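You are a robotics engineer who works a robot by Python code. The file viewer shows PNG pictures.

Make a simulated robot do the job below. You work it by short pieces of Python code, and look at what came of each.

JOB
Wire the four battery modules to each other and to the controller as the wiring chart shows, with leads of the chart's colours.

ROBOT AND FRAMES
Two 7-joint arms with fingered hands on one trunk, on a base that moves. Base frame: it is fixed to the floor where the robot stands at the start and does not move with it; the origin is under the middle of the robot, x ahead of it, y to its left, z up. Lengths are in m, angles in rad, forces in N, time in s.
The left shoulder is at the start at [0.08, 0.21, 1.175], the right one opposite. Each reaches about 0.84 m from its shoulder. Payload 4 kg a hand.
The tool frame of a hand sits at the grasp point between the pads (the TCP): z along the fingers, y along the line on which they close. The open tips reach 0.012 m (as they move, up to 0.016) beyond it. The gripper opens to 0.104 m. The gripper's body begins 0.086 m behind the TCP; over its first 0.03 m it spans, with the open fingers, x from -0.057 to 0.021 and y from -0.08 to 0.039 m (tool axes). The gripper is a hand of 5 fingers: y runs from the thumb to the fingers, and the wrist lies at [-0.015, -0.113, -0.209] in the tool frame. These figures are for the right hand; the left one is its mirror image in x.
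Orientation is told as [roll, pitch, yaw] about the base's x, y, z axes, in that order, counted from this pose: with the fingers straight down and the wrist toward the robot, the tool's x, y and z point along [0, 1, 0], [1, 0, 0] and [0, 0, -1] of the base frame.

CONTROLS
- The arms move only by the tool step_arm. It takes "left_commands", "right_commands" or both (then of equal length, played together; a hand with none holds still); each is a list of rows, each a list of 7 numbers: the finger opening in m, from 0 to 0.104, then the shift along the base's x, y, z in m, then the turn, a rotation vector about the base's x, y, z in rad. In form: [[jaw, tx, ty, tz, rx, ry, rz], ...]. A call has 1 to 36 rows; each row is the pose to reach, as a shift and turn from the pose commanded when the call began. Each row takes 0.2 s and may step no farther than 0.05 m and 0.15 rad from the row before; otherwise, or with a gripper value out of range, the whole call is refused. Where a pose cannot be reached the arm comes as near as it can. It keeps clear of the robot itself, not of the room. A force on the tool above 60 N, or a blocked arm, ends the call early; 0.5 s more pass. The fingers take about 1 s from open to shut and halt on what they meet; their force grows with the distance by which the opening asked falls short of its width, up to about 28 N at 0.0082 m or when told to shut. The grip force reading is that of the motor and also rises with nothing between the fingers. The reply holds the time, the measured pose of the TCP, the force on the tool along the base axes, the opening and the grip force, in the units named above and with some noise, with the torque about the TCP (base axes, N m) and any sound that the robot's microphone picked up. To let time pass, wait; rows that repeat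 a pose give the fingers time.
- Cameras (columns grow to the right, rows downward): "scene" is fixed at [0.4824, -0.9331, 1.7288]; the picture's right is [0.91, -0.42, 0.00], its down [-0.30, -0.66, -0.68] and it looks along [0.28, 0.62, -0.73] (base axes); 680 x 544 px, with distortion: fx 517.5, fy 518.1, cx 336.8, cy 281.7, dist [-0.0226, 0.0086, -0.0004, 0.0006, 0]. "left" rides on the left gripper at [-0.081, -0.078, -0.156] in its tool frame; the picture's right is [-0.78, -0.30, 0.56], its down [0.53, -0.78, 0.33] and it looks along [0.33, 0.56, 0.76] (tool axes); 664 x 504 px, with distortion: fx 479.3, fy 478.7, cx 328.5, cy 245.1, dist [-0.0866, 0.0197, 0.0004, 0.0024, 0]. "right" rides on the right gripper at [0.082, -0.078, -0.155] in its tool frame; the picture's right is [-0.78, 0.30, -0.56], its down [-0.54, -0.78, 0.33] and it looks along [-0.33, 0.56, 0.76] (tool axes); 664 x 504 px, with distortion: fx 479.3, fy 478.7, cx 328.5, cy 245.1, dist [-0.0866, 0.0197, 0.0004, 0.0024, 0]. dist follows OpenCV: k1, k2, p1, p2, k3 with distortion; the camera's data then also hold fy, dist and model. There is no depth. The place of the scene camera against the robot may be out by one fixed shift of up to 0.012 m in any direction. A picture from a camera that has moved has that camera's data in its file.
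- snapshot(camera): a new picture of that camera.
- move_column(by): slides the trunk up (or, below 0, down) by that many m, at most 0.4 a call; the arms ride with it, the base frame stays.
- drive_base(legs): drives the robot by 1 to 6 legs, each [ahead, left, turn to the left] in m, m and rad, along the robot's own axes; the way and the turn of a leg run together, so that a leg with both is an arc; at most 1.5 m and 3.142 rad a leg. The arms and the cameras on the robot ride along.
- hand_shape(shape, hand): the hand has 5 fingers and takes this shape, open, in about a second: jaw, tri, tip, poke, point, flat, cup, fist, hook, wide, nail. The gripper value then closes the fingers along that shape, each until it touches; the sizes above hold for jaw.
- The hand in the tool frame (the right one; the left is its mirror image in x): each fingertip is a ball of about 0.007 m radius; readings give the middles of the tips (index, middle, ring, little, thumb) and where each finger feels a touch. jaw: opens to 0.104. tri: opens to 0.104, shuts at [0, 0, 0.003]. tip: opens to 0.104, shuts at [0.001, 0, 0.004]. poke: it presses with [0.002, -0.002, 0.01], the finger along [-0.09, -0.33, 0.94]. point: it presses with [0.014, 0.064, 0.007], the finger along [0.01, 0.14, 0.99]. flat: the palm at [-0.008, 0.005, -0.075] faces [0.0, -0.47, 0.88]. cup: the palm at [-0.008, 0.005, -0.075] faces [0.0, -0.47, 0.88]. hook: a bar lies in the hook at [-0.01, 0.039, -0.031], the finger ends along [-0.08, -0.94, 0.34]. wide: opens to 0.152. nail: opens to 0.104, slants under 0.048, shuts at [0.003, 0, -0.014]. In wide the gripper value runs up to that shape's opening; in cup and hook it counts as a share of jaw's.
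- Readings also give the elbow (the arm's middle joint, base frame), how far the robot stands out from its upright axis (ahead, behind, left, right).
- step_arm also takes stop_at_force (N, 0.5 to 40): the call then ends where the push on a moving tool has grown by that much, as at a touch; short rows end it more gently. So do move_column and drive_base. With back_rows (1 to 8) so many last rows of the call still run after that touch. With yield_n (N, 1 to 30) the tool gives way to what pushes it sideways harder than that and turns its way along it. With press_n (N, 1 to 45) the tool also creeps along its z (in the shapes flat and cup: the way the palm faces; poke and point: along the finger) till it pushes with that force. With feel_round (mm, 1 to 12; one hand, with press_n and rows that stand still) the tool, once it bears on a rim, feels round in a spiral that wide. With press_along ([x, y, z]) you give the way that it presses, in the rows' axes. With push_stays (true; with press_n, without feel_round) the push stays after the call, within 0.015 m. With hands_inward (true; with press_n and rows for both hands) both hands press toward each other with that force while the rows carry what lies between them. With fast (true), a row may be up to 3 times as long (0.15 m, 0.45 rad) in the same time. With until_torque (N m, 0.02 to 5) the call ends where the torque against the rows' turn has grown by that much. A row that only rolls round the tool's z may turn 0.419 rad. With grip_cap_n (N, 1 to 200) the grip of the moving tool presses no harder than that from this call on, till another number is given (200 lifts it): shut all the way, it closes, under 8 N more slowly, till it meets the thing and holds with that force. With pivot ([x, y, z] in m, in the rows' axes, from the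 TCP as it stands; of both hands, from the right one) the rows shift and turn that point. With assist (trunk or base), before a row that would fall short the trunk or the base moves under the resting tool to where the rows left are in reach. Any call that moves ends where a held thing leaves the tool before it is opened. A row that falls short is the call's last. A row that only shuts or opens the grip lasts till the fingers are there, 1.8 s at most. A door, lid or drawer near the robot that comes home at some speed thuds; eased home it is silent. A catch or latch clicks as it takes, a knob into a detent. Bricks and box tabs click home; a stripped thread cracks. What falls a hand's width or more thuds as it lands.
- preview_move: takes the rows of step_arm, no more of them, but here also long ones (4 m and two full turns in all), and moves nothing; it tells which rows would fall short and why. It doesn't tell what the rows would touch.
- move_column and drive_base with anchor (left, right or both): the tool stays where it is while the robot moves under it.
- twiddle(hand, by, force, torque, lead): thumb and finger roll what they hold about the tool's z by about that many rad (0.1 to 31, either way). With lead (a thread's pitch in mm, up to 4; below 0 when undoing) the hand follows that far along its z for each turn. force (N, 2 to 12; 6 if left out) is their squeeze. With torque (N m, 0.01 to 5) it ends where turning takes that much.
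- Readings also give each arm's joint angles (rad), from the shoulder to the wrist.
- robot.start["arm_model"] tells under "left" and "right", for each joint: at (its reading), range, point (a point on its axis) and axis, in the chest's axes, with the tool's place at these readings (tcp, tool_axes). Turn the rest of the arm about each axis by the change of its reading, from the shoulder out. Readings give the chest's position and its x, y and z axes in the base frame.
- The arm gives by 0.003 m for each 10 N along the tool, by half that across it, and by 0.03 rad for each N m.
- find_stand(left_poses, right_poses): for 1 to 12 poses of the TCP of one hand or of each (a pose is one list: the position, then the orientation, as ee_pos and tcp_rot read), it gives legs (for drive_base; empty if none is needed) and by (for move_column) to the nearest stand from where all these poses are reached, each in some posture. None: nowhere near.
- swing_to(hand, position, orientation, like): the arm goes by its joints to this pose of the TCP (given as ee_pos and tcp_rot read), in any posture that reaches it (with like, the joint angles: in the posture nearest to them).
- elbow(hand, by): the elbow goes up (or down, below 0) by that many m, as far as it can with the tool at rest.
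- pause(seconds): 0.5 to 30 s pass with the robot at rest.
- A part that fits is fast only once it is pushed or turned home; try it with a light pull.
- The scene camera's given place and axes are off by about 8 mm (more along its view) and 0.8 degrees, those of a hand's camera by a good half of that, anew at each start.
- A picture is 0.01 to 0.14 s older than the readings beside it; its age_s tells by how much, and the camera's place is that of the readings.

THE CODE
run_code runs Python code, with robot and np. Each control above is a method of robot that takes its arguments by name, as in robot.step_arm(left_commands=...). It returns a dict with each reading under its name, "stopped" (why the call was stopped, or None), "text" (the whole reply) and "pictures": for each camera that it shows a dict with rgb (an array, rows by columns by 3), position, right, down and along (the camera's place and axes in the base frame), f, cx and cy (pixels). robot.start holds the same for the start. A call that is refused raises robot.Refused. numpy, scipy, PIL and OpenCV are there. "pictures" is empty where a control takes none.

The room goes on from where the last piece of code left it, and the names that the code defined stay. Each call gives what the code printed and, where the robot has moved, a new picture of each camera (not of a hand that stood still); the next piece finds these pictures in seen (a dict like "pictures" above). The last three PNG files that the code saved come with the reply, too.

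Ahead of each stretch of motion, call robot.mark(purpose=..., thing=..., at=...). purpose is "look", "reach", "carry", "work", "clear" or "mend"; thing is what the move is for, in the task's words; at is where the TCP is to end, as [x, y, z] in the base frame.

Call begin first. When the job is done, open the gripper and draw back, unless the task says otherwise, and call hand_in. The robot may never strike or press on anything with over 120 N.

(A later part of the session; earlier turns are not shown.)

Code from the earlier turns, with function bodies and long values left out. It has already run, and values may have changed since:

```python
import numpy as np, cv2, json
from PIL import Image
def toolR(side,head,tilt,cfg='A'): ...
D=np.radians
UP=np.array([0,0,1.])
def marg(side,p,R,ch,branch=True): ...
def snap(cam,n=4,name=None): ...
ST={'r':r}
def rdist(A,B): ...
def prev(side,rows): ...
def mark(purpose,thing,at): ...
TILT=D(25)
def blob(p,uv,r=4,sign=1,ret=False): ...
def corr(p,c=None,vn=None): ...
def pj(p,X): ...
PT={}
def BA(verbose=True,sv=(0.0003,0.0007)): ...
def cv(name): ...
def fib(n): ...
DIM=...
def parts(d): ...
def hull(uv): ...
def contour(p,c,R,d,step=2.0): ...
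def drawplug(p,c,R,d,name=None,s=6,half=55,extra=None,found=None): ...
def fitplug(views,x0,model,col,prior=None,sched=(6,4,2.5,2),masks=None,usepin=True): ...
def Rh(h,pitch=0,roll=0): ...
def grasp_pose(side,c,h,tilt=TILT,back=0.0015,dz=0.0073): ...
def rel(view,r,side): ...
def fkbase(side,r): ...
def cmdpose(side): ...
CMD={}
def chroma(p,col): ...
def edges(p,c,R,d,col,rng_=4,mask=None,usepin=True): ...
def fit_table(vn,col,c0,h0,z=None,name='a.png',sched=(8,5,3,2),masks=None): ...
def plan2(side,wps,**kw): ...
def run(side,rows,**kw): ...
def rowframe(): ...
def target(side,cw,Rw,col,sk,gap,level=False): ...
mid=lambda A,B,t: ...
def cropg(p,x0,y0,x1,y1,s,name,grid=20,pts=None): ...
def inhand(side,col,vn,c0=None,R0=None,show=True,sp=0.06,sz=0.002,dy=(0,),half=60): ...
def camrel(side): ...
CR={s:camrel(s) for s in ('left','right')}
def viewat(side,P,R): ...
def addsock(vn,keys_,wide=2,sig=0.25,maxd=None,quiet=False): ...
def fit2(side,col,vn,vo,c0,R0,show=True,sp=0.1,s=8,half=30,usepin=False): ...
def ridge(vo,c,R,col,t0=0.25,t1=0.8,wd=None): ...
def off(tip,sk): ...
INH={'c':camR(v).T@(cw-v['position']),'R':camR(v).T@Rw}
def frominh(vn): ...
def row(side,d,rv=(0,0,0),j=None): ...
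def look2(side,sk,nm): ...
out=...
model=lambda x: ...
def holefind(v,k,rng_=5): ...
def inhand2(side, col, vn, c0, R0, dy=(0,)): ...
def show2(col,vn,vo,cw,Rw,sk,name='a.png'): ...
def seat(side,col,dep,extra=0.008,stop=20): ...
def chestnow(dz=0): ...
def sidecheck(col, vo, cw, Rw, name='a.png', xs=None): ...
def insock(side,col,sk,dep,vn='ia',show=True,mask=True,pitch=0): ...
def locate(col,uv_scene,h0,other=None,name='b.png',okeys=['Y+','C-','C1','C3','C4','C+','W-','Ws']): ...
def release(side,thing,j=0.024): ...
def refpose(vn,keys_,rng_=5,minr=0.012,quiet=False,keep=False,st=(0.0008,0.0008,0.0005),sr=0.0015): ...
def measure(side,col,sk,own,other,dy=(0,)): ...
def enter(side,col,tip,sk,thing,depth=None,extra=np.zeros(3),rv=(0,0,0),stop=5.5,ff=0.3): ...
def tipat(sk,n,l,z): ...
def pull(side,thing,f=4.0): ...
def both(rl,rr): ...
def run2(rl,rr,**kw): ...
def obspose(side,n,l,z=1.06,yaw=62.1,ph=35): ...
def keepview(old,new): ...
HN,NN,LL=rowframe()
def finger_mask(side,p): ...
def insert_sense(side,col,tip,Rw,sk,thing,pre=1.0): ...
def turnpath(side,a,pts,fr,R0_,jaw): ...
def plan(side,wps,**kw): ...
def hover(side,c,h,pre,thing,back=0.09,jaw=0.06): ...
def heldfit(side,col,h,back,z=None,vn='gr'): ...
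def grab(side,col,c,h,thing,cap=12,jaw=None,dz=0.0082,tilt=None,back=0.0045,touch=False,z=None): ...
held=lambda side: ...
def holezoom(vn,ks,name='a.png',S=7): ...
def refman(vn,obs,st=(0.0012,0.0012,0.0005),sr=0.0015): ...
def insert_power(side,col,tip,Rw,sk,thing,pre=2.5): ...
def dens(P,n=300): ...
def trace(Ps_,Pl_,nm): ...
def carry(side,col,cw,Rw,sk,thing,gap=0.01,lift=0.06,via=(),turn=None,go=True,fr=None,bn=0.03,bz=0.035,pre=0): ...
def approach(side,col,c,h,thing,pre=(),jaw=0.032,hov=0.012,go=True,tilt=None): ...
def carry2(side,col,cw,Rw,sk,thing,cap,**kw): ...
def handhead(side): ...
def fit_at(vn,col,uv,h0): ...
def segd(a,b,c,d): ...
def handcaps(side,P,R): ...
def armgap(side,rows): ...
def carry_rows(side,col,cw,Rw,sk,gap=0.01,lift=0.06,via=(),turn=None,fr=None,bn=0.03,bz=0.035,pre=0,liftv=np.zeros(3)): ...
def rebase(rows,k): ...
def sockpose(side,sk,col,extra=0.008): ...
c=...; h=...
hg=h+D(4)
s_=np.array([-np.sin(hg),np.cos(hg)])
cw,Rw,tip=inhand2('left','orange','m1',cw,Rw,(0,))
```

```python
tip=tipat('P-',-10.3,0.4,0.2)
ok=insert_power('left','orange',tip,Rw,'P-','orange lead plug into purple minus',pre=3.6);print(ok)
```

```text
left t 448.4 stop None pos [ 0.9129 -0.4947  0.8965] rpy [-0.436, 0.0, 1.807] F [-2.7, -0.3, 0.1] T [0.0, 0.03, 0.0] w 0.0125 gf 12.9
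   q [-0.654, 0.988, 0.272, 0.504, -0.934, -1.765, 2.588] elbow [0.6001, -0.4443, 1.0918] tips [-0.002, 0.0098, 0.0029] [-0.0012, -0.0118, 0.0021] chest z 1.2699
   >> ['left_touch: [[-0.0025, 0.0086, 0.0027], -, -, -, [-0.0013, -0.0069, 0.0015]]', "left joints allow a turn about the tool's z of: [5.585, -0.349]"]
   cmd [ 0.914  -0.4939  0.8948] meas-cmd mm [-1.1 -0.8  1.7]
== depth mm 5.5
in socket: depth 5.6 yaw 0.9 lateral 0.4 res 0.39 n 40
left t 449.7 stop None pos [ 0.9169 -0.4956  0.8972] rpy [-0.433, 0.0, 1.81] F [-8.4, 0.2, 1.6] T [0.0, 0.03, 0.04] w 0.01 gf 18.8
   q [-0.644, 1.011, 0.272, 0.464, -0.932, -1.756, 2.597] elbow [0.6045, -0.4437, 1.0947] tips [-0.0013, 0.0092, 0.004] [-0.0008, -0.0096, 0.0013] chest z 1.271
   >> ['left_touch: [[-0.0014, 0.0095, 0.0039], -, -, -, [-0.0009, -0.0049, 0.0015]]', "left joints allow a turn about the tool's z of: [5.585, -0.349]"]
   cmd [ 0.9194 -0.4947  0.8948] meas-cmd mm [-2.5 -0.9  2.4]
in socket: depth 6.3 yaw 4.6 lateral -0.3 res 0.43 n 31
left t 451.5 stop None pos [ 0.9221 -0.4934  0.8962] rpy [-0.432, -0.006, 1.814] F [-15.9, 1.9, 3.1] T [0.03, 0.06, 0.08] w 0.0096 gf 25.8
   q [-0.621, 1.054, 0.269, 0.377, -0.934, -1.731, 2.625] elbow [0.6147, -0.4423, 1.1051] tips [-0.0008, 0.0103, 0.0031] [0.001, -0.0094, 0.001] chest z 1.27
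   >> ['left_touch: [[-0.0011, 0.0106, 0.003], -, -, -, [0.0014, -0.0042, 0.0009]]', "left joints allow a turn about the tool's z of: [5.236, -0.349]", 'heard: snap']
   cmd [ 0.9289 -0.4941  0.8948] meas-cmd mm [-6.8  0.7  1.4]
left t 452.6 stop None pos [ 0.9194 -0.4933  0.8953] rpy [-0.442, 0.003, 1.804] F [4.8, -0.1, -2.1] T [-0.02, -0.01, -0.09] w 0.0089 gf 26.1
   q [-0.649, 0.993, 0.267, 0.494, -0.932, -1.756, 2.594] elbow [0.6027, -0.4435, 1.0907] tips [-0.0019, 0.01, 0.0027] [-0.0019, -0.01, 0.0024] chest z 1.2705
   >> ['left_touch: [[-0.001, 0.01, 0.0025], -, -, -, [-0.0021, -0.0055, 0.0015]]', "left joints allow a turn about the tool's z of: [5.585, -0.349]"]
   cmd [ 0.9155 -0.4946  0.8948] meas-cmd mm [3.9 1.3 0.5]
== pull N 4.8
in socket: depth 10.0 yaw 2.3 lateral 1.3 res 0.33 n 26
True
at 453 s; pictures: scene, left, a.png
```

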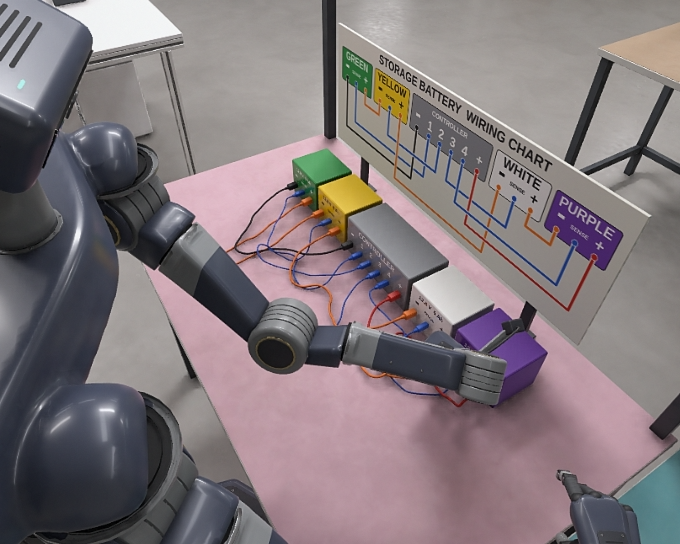

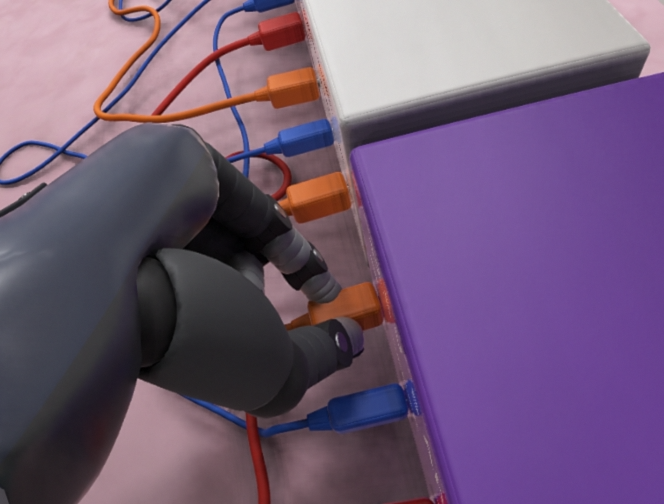

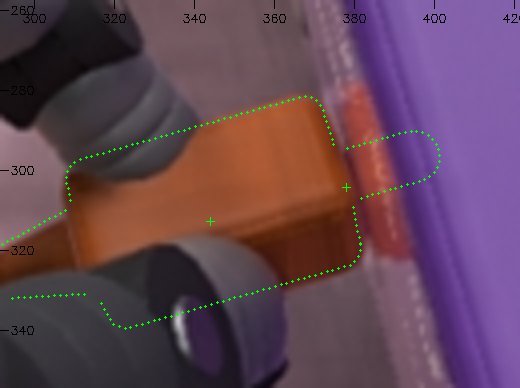

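```python
release('left','orange lead plug in purple minus',0.027)
snap('left',8,'f1');v=cv('f1')
im=Image.fromarray(v['rgb']).crop((240,0,480,504)).resize((720,1512),Image.LANCZOS);im.save('a.png')
```

```text
left t 453.8 stop None pos [ 0.9119 -0.4962  0.9162] rpy [-0.436, 0.005, 1.808] F [1.1, 0.2, 0.8] T [-0.03, -0.02, -0.01] w 0.0271 gf 0.0
   q [-0.667, 0.981, 0.26, 0.588, -0.934, -1.82, 2.541] elbow [0.5969, -0.4454, 1.088] tips [-0.0001, 0.021, 0.0038] [-0.0015, -0.0214, 0.0021] chest z 1.2709
   >> ["left joints allow a turn about the tool's z of: [5.585, -0.524]"]
   cmd [ 0.9112 -0.4955  0.916 ] meas-cmd mm [ 0.7 -0.7  0.2]
at 454 s; pictures: scene, left, a.png
```

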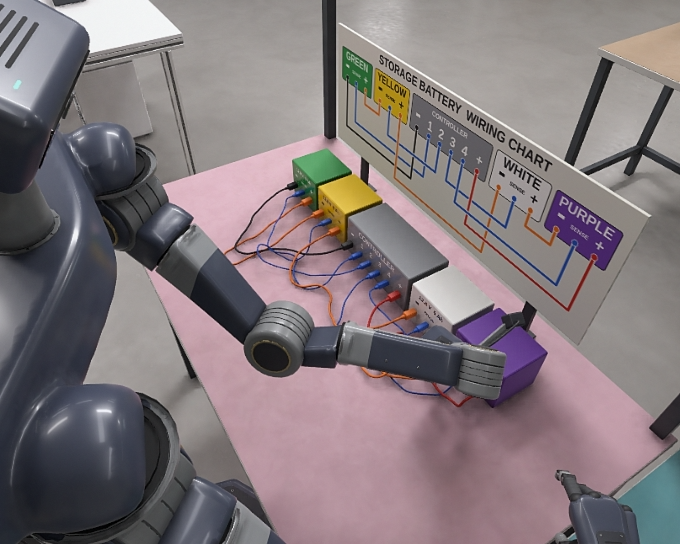

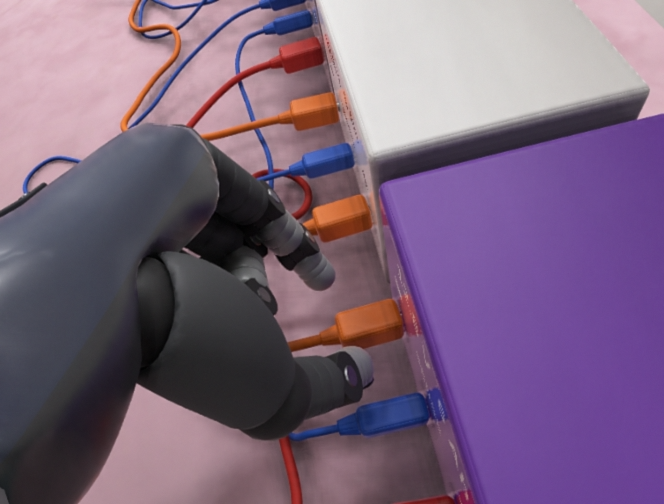

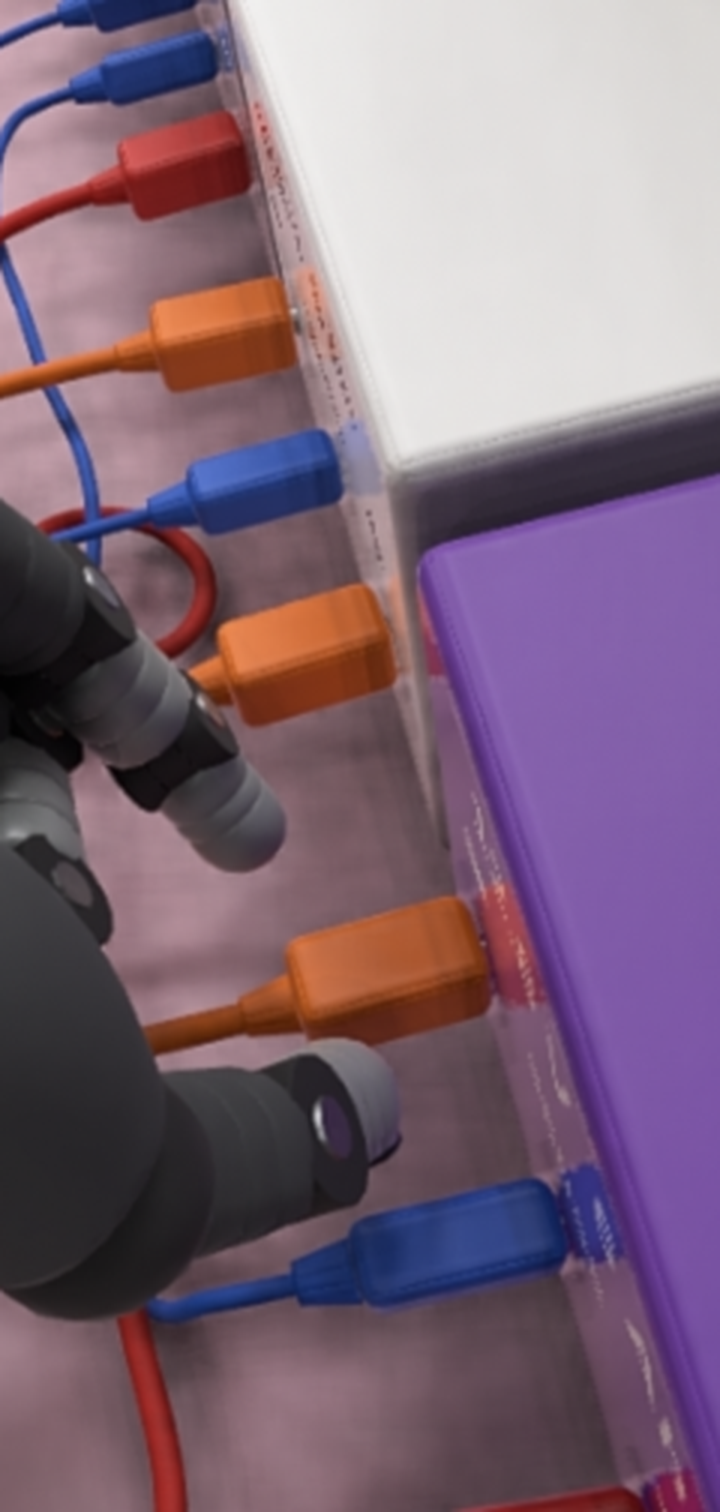

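```python
COL={'G-':'black','Gs':'blue','G+':'orange','Y-':'orange','Ys':'blue','Y+':'orange','C-':'black','C1':'blue','C2':'blue','C3':'blue','C4':'blue','C+':'red','W-':'orange','Ws':'blue','W+':'orange','P-':'orange','Ps':'blue','P+':'red'}
def depthfit(vn,sk,side='left'):
    col=COL[sk];v=cv(vn);d=DIM[col];mk=finger_mask(side,v) if side else None;best=None
    def model(x):
        R=Rh(x[1],0);return PT[sk]+x[2]*LL-R[:,0]*(d['L']/2+d['pl']-x[0]),R,d
    for dy in (0,-4,4):
        try: x,E,e=fitplug([v],[d['pl']-0.001,HN+D(dy),0],model,col,None,(5,3,2),[mk],usepin=False)
        except Exception as ex: continue
        sc=len(E[0])-30*e
        if best is None or sc>best[0]: best=(sc,x,E,e)
    if best is None: print(sk,'no fit');return
    sc,x,E,e=best;print(sk,'gap %.1f yaw %.1f lateral %.1f res %.2f n %d'%((d['pl']-x[0])*1000,np.degrees(x[1]-HN),x[2]*1000,e,len(E[0])));return model(x)
for k in ('C4','C+','W-','Ws','W+','P-','Ps'): depthfit('f1',k)
v=cv('f1');ims=[]
for k in ('C+','W-','W+','P-'):
    u=pj(v,PT[k])[0];ims.append(cropg(v,int(u[0])-20,int(u[1])-20,int(u[0])+16,int(u[1])+20,10,None,grid=0,pts=[u]))
Image.fromarray(np.hstack(ims)).save('a.png')
```

```text
C4 gap -0.4 yaw 11.0 lateral 5.8 res 0.14 n 11
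C+ gap -1.2 yaw 3.2 lateral 1.2 res 0.21 n 26
W- gap -0.9 yaw -3.3 lateral 1.8 res 0.19 n 44
Ws gap -1.4 yaw 1.8 lateral 1.1 res 0.66 n 59
W+ gap -0.9 yaw 2.6 lateral 0.6 res 0.31 n 78
P- gap -1.1 yaw 1.8 lateral 0.8 res 0.29 n 69
Ps gap -1.3 yaw -0.1 lateral 0.8 res 0.34 n 80
at 454 s; pictures: a.png
```

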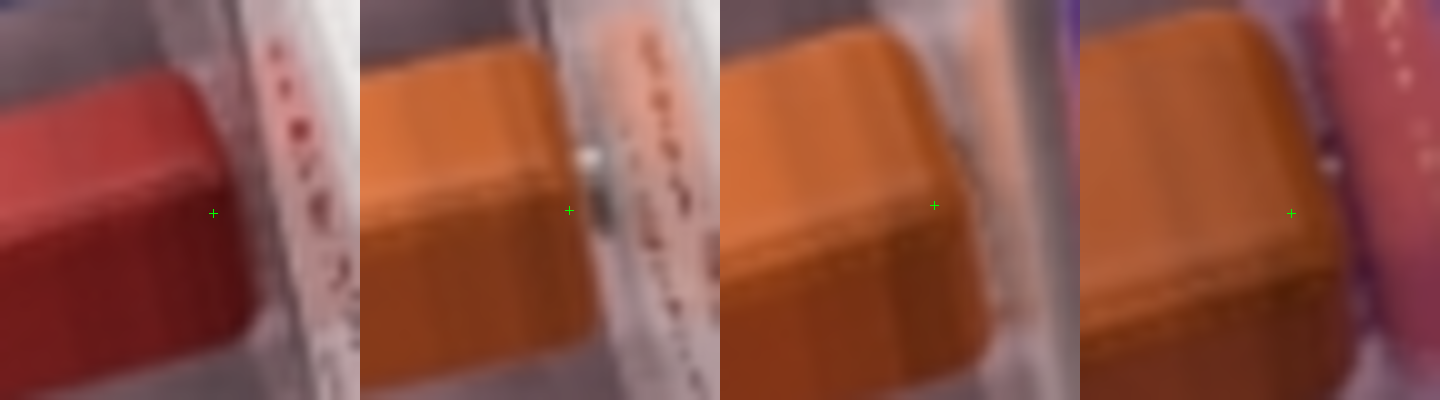

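```python
axL=np.array([[-0.78,-0.30,0.56],[0.53,-0.78,0.33],[0.33,0.56,0.76]])
for n_,l_,z_ in ((0.62,-0.34,1.05),(0.60,-0.30,1.10),(0.66,-0.25,1.08)):
    for hd in (-55,-45,-35,-25):
        P_=n_*NN+l_*LL+z_*UP;R_=toolR('left',D(hd),TILT);cp=P_+R_@CR['left'][0];ax=axL@R_.T
        uv=[(lambda x:(int(328+479*x[0]/x[2]),int(245+479*x[1]/x[2])))(ax@(PT[k]-cp)) for k in ('G-','Y-','C-','C4','W+','P+')]
        print(n_,l_,z_,hd,round(marg('left',P_,R_,chestnow())[0],2),uv)
```

```text
0.62 -0.34 1.05 -55 -1 [(40, 130), (147, 131), (271, 132), (423, 134), (645, 136), (853, 139)]
0.62 -0.34 1.05 -45 -1 [(102, 88), (201, 102), (319, 118), (472, 140), (713, 173), (959, 208)]
0.62 -0.34 1.05 -35 -1 [(165, 55), (256, 80), (369, 111), (523, 153), (783, 223), (1075, 304)]
0.62 -0.34 1.05 -25 -1 [(230, 29), (313, 64), (421, 109), (575, 173), (854, 289), (1201, 435)]
0.6 -0.3 1.1 -55 -1 [(102, 147), (205, 150), (323, 152), (465, 155), (671, 159), (860, 164)]
0.6 -0.3 1.1 -45 -1 [(158, 112), (254, 127), (369, 145), (515, 167), (740, 201), (964, 236)]
0.6 -0.3 1.1 -35 -1 [(215, 85), (306, 111), (417, 143), (565, 186), (811, 257), (1077, 335)]
0.6 -0.3 1.1 -25 -1 [(274, 63), (359, 101), (466, 148), (617, 214), (882, 330), (1199, 470)]
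0.66 -0.25 1.08 -55 0.07 [(107, 176), (224, 180), (357, 186), (523, 192), (767, 201), (997, 211)]
0.66 -0.25 1.08 -45 -1 [(158, 141), (267, 160), (397, 184), (569, 214), (841, 262), (1126, 313)]
0.66 -0.25 1.08 -35 -1 [(211, 113), (312, 146), (438, 187), (614, 244), (917, 342), (1269, 457)]
0.66 -0.25 1.08 -25 -1 [(265, 92), (358, 137), (480, 196), (657, 282), (991, 444), (1428, 657)]
at 454 s; pictures: none, as the robot has not moved
```

```python
mkL=finger_mask('left',cv('f1'));print(mkL.shape,mkL.dtype,mkL.mean())
out=[]
for n_ in (0.62,0.68,0.73):
  for l_ in (-0.22,-0.3,-0.38):
    for z_ in (1.02,1.06):
      for hd in (-60,-45,-30):
        for tl in (25,40):
          P_=n_*NN+l_*LL+z_*UP;R_=toolR('left',D(hd),D(tl) if TILT<1 else tl);cp=P_+R_@CR['left'][0];ax=axL@R_.T
          uv=[(lambda x:(int(328+479*x[0]/x[2]),int(245+479*x[1]/x[2])))(ax@(PT[k]-0.015*NN-cp)) for k in ('G-','G+','Y-','Y+','C-','C4','W+')]
          vis=[10<u<655 and 8<w<495 and (w<112 or u>225+max(0,w-200)*1.2) for u,w in uv]
          if not all(vis[:6]): continue
          m=marg('left',P_,R_,chestnow())[0]
          if m>0.1: out.append((m,n_,l_,z_,hd,tl,uv))
for o in sorted(out,key=lambda t:-t[0])[:10]: print(o)
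```

```text
Traceback (most recent call last):
  File "code164", line 1, in <module>
    mkL=finger_mask('left',cv('f1'));print(mkL.shape,mkL.dtype,mkL.mean())
                                           ^^^^^^^^^
AttributeError: 'function' object has no attribute 'shape'
at 454 s; pictures: none, as the robot has not moved
```

```python
out=[]
for n_ in (0.62,0.68,0.73):
  for l_ in (-0.22,-0.3,-0.38):
    for z_ in (1.02,1.06):
      for hd in (-60,-45,-30):
        for tl in (25,40):
          P_=n_*NN+l_*LL+z_*UP;R_=toolR('left',D(hd),D(tl) if TILT<1 else tl);cp=P_+R_@CR['left'][0];ax=axL@R_.T
          uv=[(lambda x:(int(328+479*x[0]/x[2]),int(245+479*x[1]/x[2])))(ax@(PT[k]-0.015*NN-cp)) for k in ('G-','G+','Y-','Y+','C-','C4','W+')]
          vis=[10<u<655 and 8<w<495 and (w<112 or u>225+max(0,w-200)*1.2) for u,w in uv]
          if not all(vis[:6]): continue
          m=marg('left',P_,R_,chestnow())[0]
          if m>0.1: out.append((round(m,2),n_,l_,z_,hd,tl,uv))
for o in sorted(out,key=lambda t:-t[0])[:10]: print(o)
```

```text
(np.float64(0.16), 0.62, -0.22, 1.02, -45, 40, [(126, 77), (198, 100), (254, 118), (333, 143), (396, 162), (564, 215), (797, 288)])
(np.float64(0.12), 0.68, -0.22, 1.02, -30, 40, [(181, 87), (243, 122), (293, 151), (368, 193), (430, 228), (614, 332), (915, 503)])
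at 454 s; pictures: none, as the robot has not moved
```

```python
p0,R0_=CMD['left'];Pf=0.63*NN-0.24*LL+1.02*UP;Rf=toolR('left',D(-45),D(40) if TILT<1 else 40)
rl=plan2('left',[(p0-0.06*R0_[:,2]-0.02*NN,R0_,0.035),(Pf,Rf,0.07)],v=0.032,w=0.11)
p1,R1=CMD['right'];rr=plan2('right',[(p1-0.11*NN+0.03*UP,R1,0.07)],v=0.009)
rl,rr=both(rl,rr);t=robot.preview_move(left_commands=rl,right_commands=rr)['text'];print(len(rl),t)
if t.startswith('every'):
    mark('clear','battery modules and leads',Pf);r=run2(rl,rr)
    snap('scene',10,'sc');snap('left',8,'f2');snap('right',8,'f3')
    Image.fromarray(cv('sc')['rgb']).crop((200,130,570,450)).resize((1480,1280),Image.LANCZOS).save('a.png')
    Image.fromarray(cv('f2')['rgb']).resize((1328,1008),Image.LANCZOS).save('b.png')
    Image.fromarray(cv('f3')['rgb']).crop((0,0,400,300)).resize((1200,900),Image.LANCZOS).save('c.png')
```

```text
17 left hand would fall short: row 13, 14, 15, 16, 17 (row 13: the arm would meet the robot's body; short by 0.026 m and 0.07 rad; another posture of the arm reaches the last pose; with assist the robot looks for a place from which the rows are in reach)
left fingertips at the last pose, as now bent (base frame): [[0.67, -0.151, 1.017], [0.623, -0.138, 1.054], [0.608, -0.128, 1.049], [0.599, -0.12, 1.046], [0.64, -0.181, 1.018]]
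right fingertips at the last pose, as now bent (base frame): [[0.782, -0.792, 1.038], [0.758, -0.855, 1.054], [0.77, -0.869, 1.058], [0.778, -0.879, 1.064], [0.75, -0.854, 0.991]]
at 454 s; pictures: scene
```

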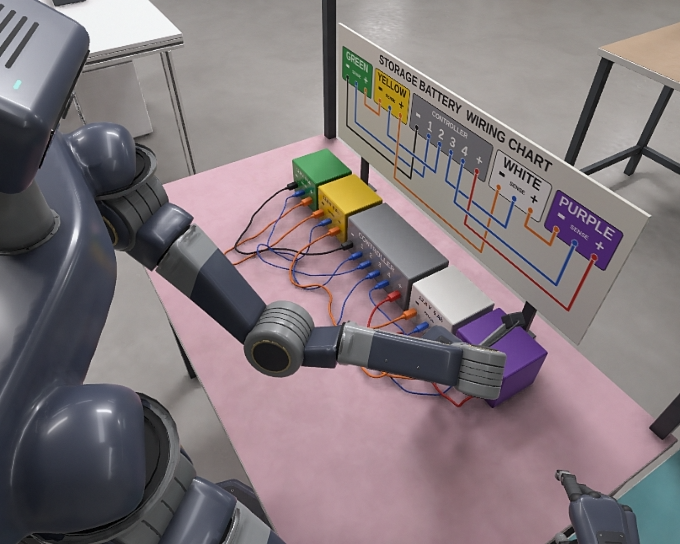

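```python
best=None
for n_,l_,z_,hd,tl in ((0.68,-0.28,1.03,-45,40),(0.70,-0.30,1.03,-40,40),(0.70,-0.33,1.03,-45,35),(0.72,-0.34,1.03,-40,35),(0.72,-0.38,1.03,-35,35)):
    Pf=n_*NN+l_*LL+z_*UP;Rf=toolR('left',D(hd),D(tl) if TILT<1 else tl)
    rl=plan2('left',[(p0-0.06*R0_[:,2]-0.02*NN,R0_,0.035),(Pf,Rf,0.07)],v=0.03,w=0.11)
    t=prev('left',rl);cp=Pf+Rf@CR['left'][0];ax=axL@Rf.T
    uv=[(lambda x:(int(328+479*x[0]/x[2]),int(245+479*x[1]/x[2])))(ax@(PT[k]-0.015*NN-cp)) for k in ('G-','G+','Y-','Y+','C-','C4','W+')]
    print(n_,l_,z_,hd,tl,t.split('\n')[0][:70],uv)
    if best is None and t.startswith('every') and uv[1][1]<118: best=(Pf,rl)
print(best is not None)
```

```text
0.68 -0.28 1.03 -45 40 left hand would fall short: row 14, 15, 16 (row 14: the arm would meet [(36, 102), (109, 126), (165, 145), (245, 172), (308, 193), (479, 251), (716, 330)]
0.7 -0.3 1.03 -40 40 every row is in reach [(41, 94), (107, 122), (160, 144), (236, 176), (297, 201), (465, 272), (712, 375)]
0.7 -0.33 1.03 -45 35 every row is in reach [(2, 113), (68, 133), (122, 148), (198, 170), (259, 188), (430, 238), (679, 310)]
0.72 -0.34 1.03 -40 35 every row is in reach [(16, 104), (77, 128), (127, 146), (199, 174), (258, 196), (425, 260), (684, 358)]
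0.72 -0.38 1.03 -35 35 every row is in reach [(26, 76), (79, 101), (123, 121), (187, 150), (239, 175), (392, 245), (636, 358)]
True
at 454 s; pictures: scene
```

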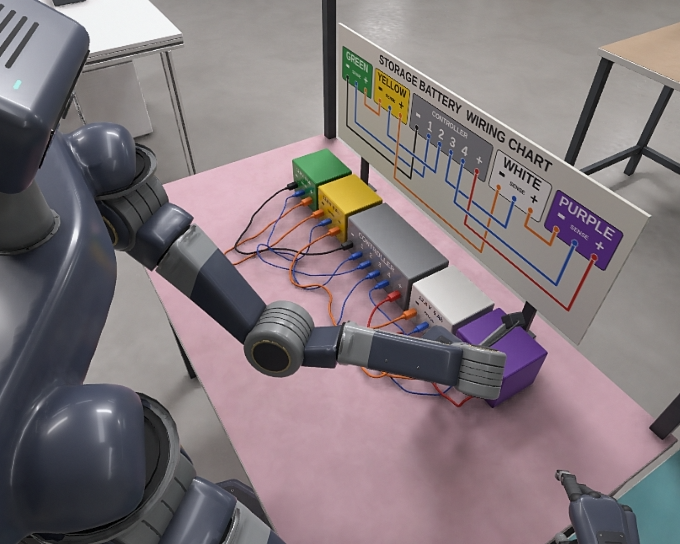

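```python
Pf,rl=best
P2=0.685*NN-0.38*LL+1.035*UP;R2=toolR('left',D(-38),D(38) if TILT<1 else 38)
r2=plan2('left',[(p0-0.06*R0_[:,2]-0.02*NN,R0_,0.035),(P2,R2,0.07)],v=0.03,w=0.11)
if prev('left',r2).startswith('every'): Pf,rl=P2,r2
rr=plan2('right',[(p1-0.11*NN+0.03*UP,R1,0.07)],v=0.0105)
rl,rr=both(rl,rr);t=robot.preview_move(left_commands=rl,right_commands=rr)['text'];print(len(rl),Pf,t)
if t.startswith('every'):
    mark('clear','battery modules and leads',Pf);r=run2(rl,rr)
    snap('scene',10,'sc');snap('left',8,'f2');snap('right',8,'f3')
    Image.fromarray(cv('sc')['rgb']).crop((200,130,570,450)).resize((1480,1280),Image.LANCZOS).save('a.png')
    Image.fromarray(cv('f2')['rgb']).resize((1328,1008),Image.LANCZOS).save('b.png')
    Image.fromarray(cv('f3')['rgb']).crop((0,0,400,300)).resize((1200,900),Image.LANCZOS).save('c.png')
```

```text
13 [ 0.7599 -0.2921  1.03  ] every row is in reach
left fingertips at the last pose, as now bent (base frame): [[0.774, -0.276, 1.026], [0.728, -0.274, 1.068], [0.711, -0.267, 1.064], [0.7, -0.26, 1.062], [0.749, -0.312, 1.028]]
right fingertips at the last pose, as now bent (base frame): [[0.782, -0.792, 1.038], [0.758, -0.855, 1.054], [0.77, -0.869, 1.058], [0.778, -0.879, 1.064], [0.75, -0.854, 0.991]]
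left t 457.5 stop None pos [ 0.7594 -0.2922  1.0313] rpy [-0.614, 0.003, 0.965] F [-0.5, 0.1, 0.7] T [0.02, 0.06, 0.01] w 0.0691 gf 0.1
   q [-0.859, -0.147, 0.696, 2.428, -0.387, -1.588, 1.37] elbow [0.3919, -0.2236, 0.9759] tips [-0.0004, 0.0417, 0.0045] [-0.0002, -0.043, 0.0029] chest z 1.2692
   >> ["left joints allow a turn about the tool's z of: [1.222, -4.189]", "right joints allow a turn about the tool's z of: [4.538, -1.745]"]
   meas-cmd mm [-0.5 -0.1  1.3]
right t 457.5 stop None pos [ 0.7649 -0.8239  1.0192] rpy [0.001, -0.61, 1.093] F [0.3, 0.0, 0.0] T [-0.02, -0.01, -0.04] w 0.0691 gf 0.1
   q [0.838, 0.681, -0.253, 1.183, 1.489, -1.901, -1.379] elbow [0.4646, -0.8293, 1.0243] tips [-0.0003, 0.0421, 0.0033] [0.0003, -0.0419, 0.0028] chest z 1.2692
   >> ["left joints allow a turn about the tool's z of: [1.222, -4.189]", "right joints allow a turn about the tool's z of: [4.538, -1.745]"]
   meas-cmd mm [-0.6  1.5  1.9]
at 458 s; pictures: scene, right, left, a.png, b.png, c.png
```

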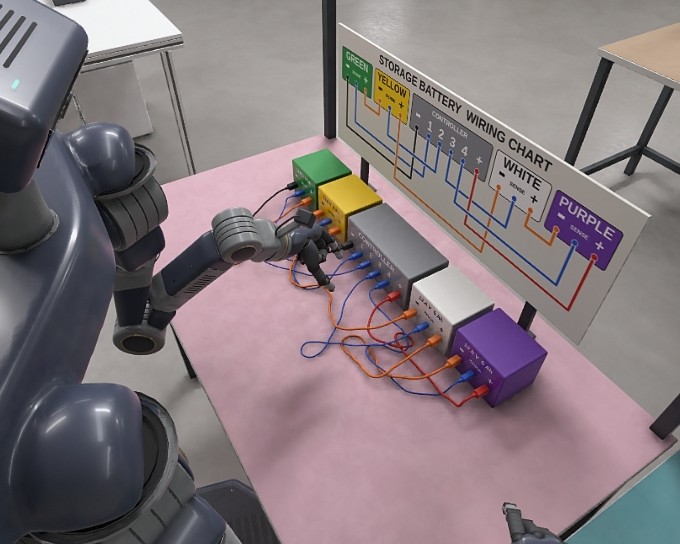

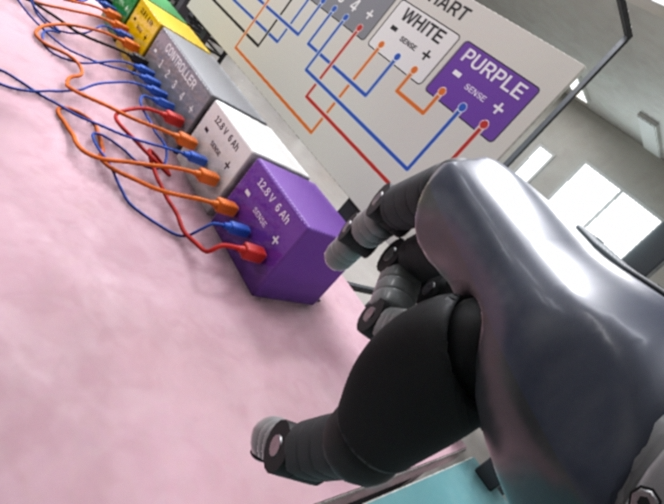

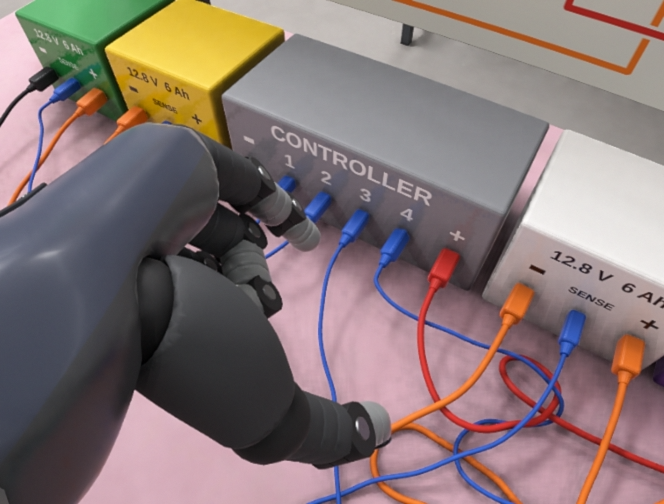

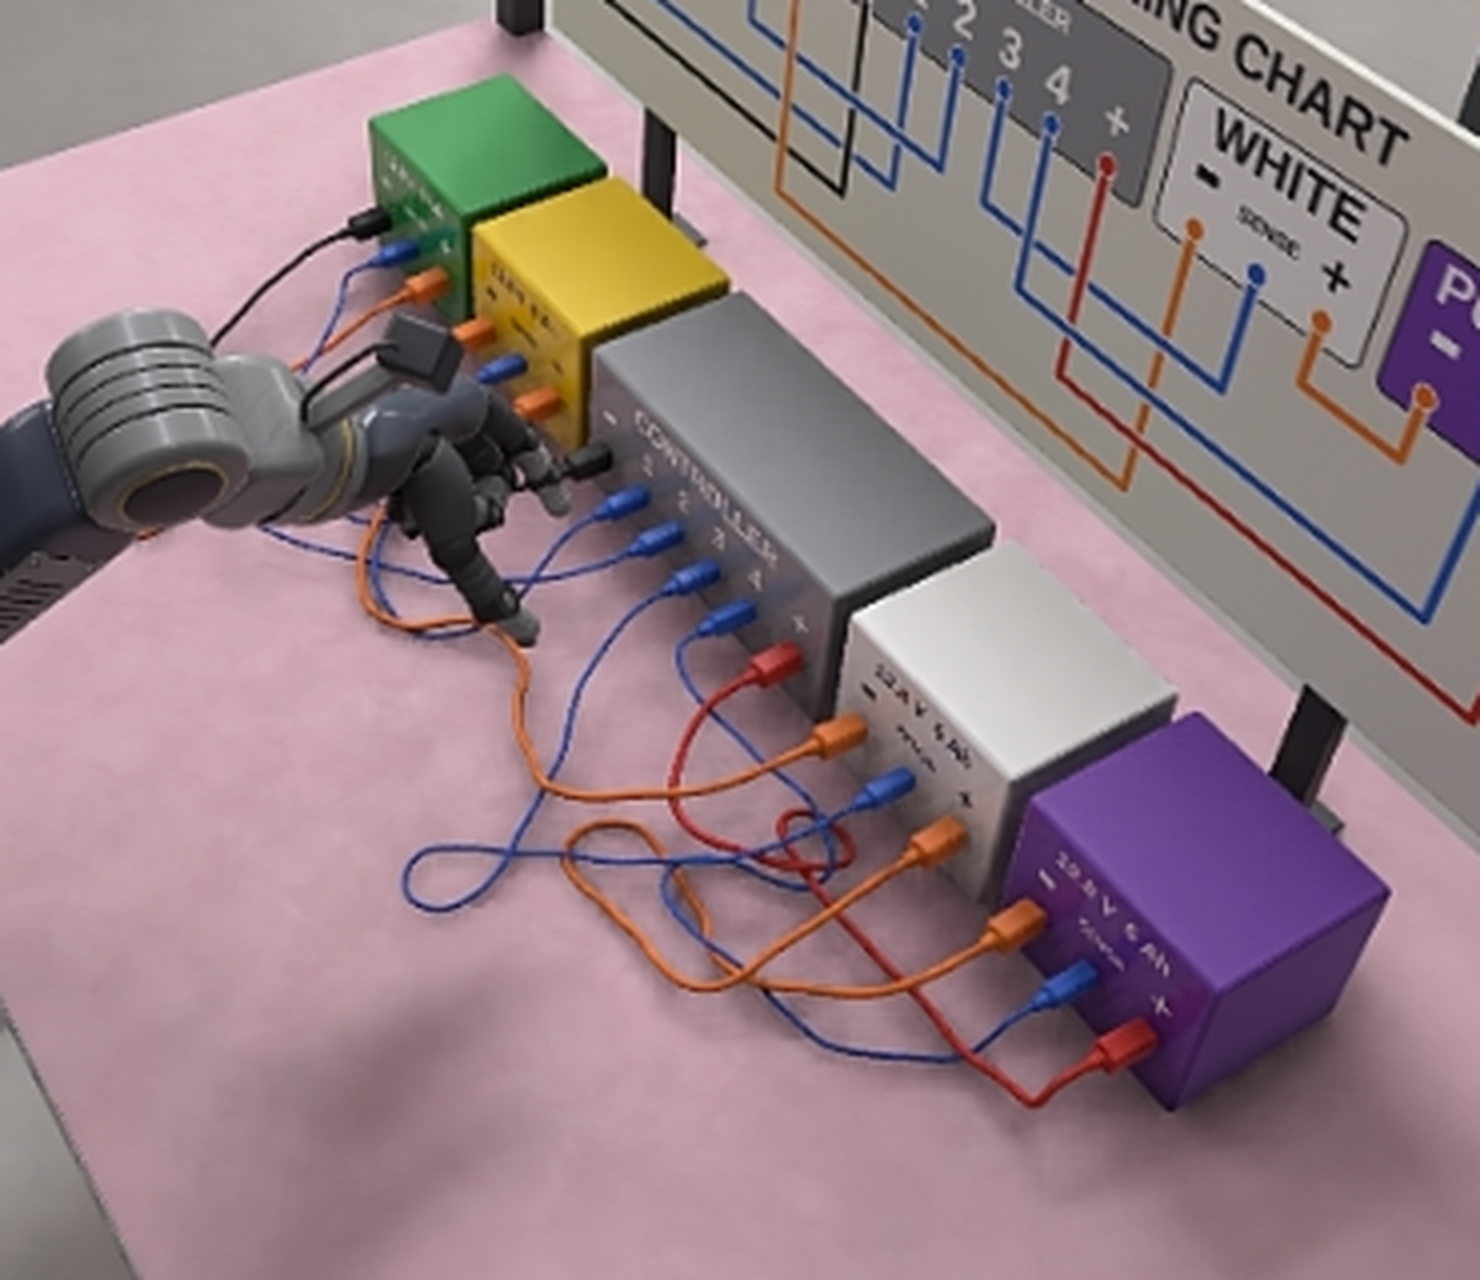

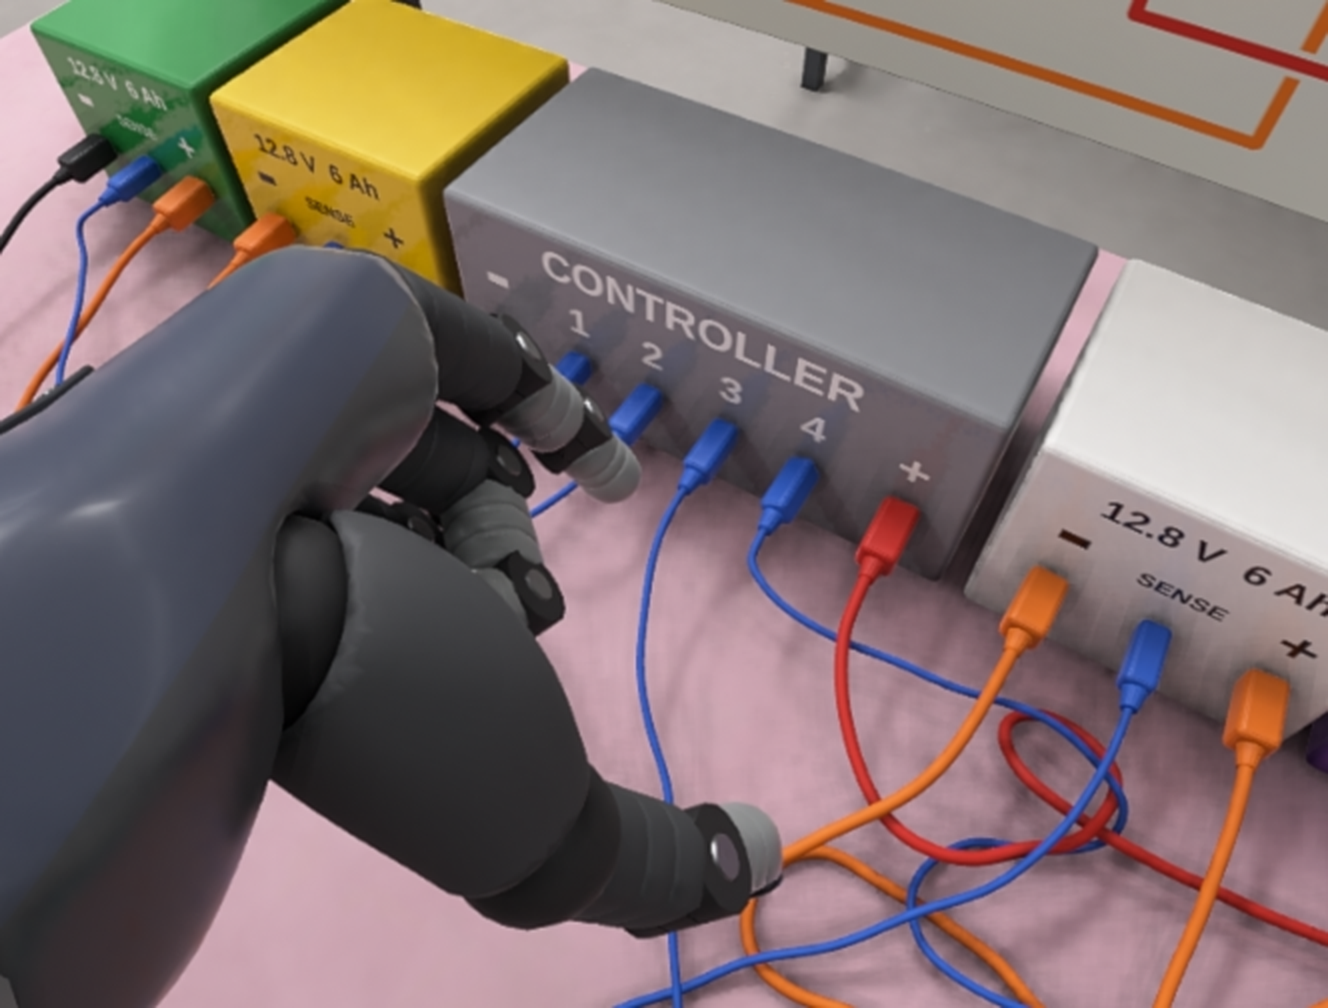

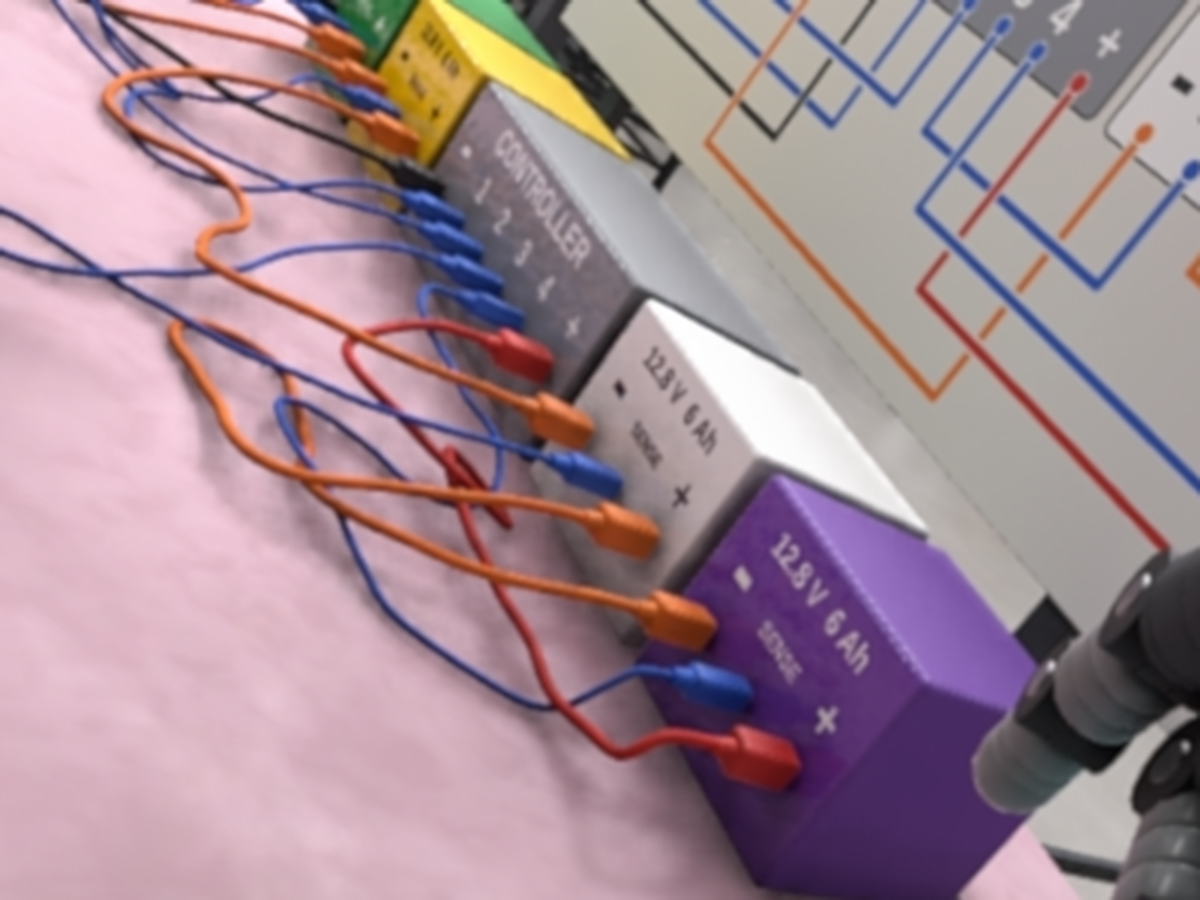

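```python
for k in ('G-','Gs','G+','Y-','C3','C4','C+','W-','Ws','W+'): depthfit('f2',k)
print('right view')
for k in ('Y+','C1','C2','C3','C+','W-','W+','P-','Ps','P+'): depthfit('f3',k,None)
v=cv('sc')
src=np.float32([[338,22],[650,214],[580,345],[338,138]]);dst=np.float32([[0,0],[1500,0],[1500,520],[0,520]])
Image.fromarray(cv2.warpPerspective(v['rgb'],cv2.getPerspectiveTransform(src,dst),(1500,520),flags=cv2.INTER_CUBIC)).save('a.png')
s0=robot.start['pictures']['scene']['rgb']
Image.fromarray(np.hstack([s0[120:440,270:580],v['rgb'][120:440,270:580]])).resize((1550,800),Image.LANCZOS).save('b.png')
```

```text
G- no fit
Gs no fit
G+ no fit
Y- no fit
C3 gap 1.1 yaw 0.0 lateral 0.1 res 0.18 n 41
C4 gap 2.5 yaw -2.0 lateral -0.5 res 0.87 n 41
C+ gap 0.9 yaw 1.4 lateral 0.2 res 0.10 n 49
W- gap 1.4 yaw -2.6 lateral 0.6 res 0.20 n 50
Ws gap 1.4 yaw 1.4 lateral 0.3 res 0.18 n 46
W+ gap 1.5 yaw 3.2 lateral 0.5 res 0.17 n 57
right view
Y+ gap -8.8 yaw 10.1 lateral 5.6 res 0.35 n 15
C1 gap 4.5 yaw -11.8 lateral -6.4 res 0.26 n 24
C2 gap 5.1 yaw -13.8 lateral -6.7 res 0.32 n 21
C3 gap 4.1 yaw -5.8 lateral -4.0 res 0.22 n 19
C+ gap 2.7 yaw -1.2 lateral -0.5 res 0.32 n 25
W- gap 3.0 yaw -9.5 lateral -1.2 res 0.29 n 26
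W+ gap 2.8 yaw 0.7 lateral -0.9 res 0.10 n 25
P- gap 2.1 yaw -0.5 lateral -0.6 res 0.14 n 28
Ps gap 3.6 yaw -1.1 lateral -0.6 res 0.59 n 29
P+ gap 1.7 yaw -5.3 lateral -0.5 res 0.34 n 30
at 458 s; pictures: a.png, b.png
```

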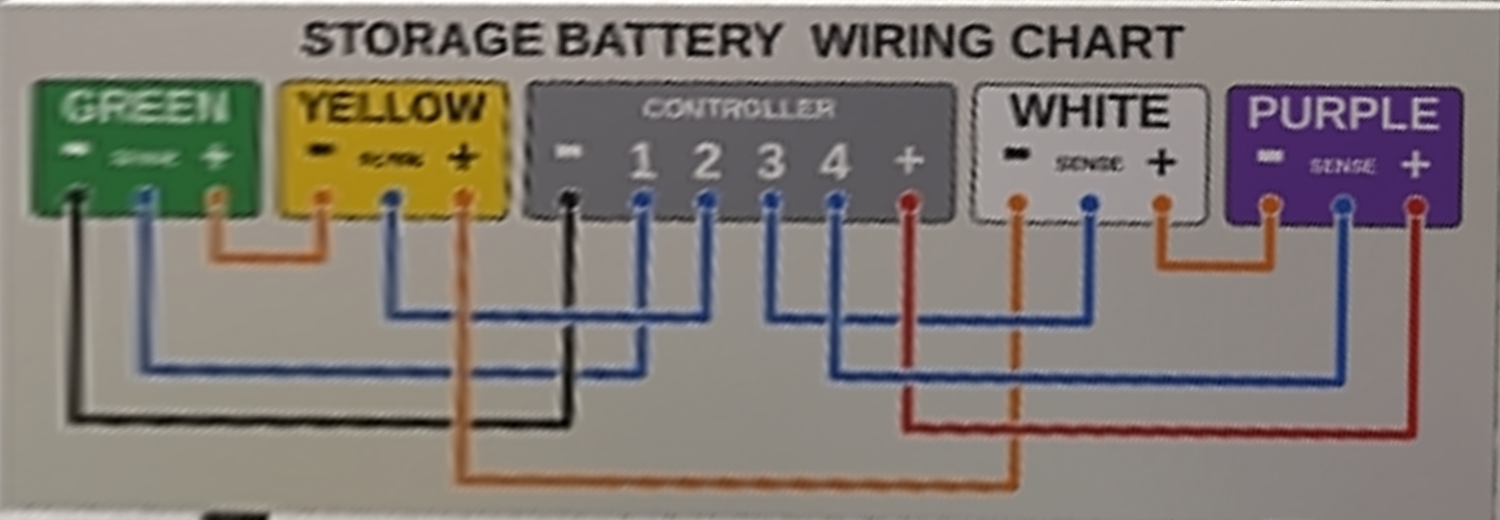

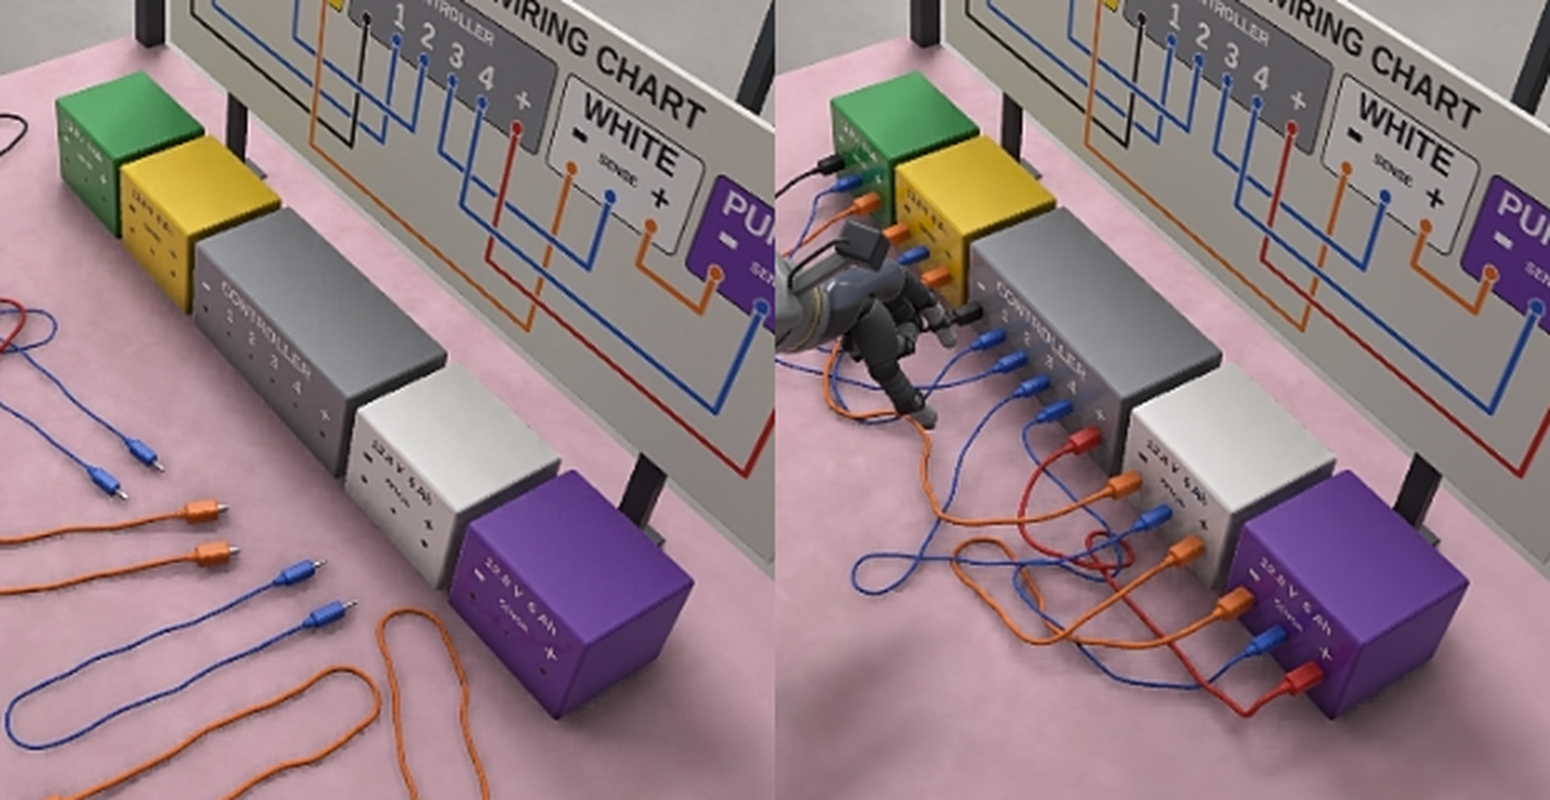

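```python
def ov(vn,k,S,hw):
    v=cv(vn);d=DIM[COL[k]];R=Rh(HN,0);c_=PT[k]-R[:,0]*(d['L']/2+0.0012)
    return drawplug(v,c_,R,d,None,s=S,half=hw)
ims=[ov('f2','C3',5,36),ov('f2','C4',5,36),ov('f2','G+',5,36),ov('f2','G-',5,36)]
hh_=min(map(len,ims));Image.fromarray(np.hstack([i[:hh_] for i in ims])).save('a.png')
cropg(cv('f1'),255,0,345,80,10,'b.png',grid=0)
ims=[ov('f2','Gs',5,36),ov('f2','Y-',5,36)]
hh_=min(map(len,ims));Image.fromarray(np.hstack([i[:hh_] for i in ims])).save('c.png')
```

```text
at 458 s; pictures: a.png, b.png, c.png
```

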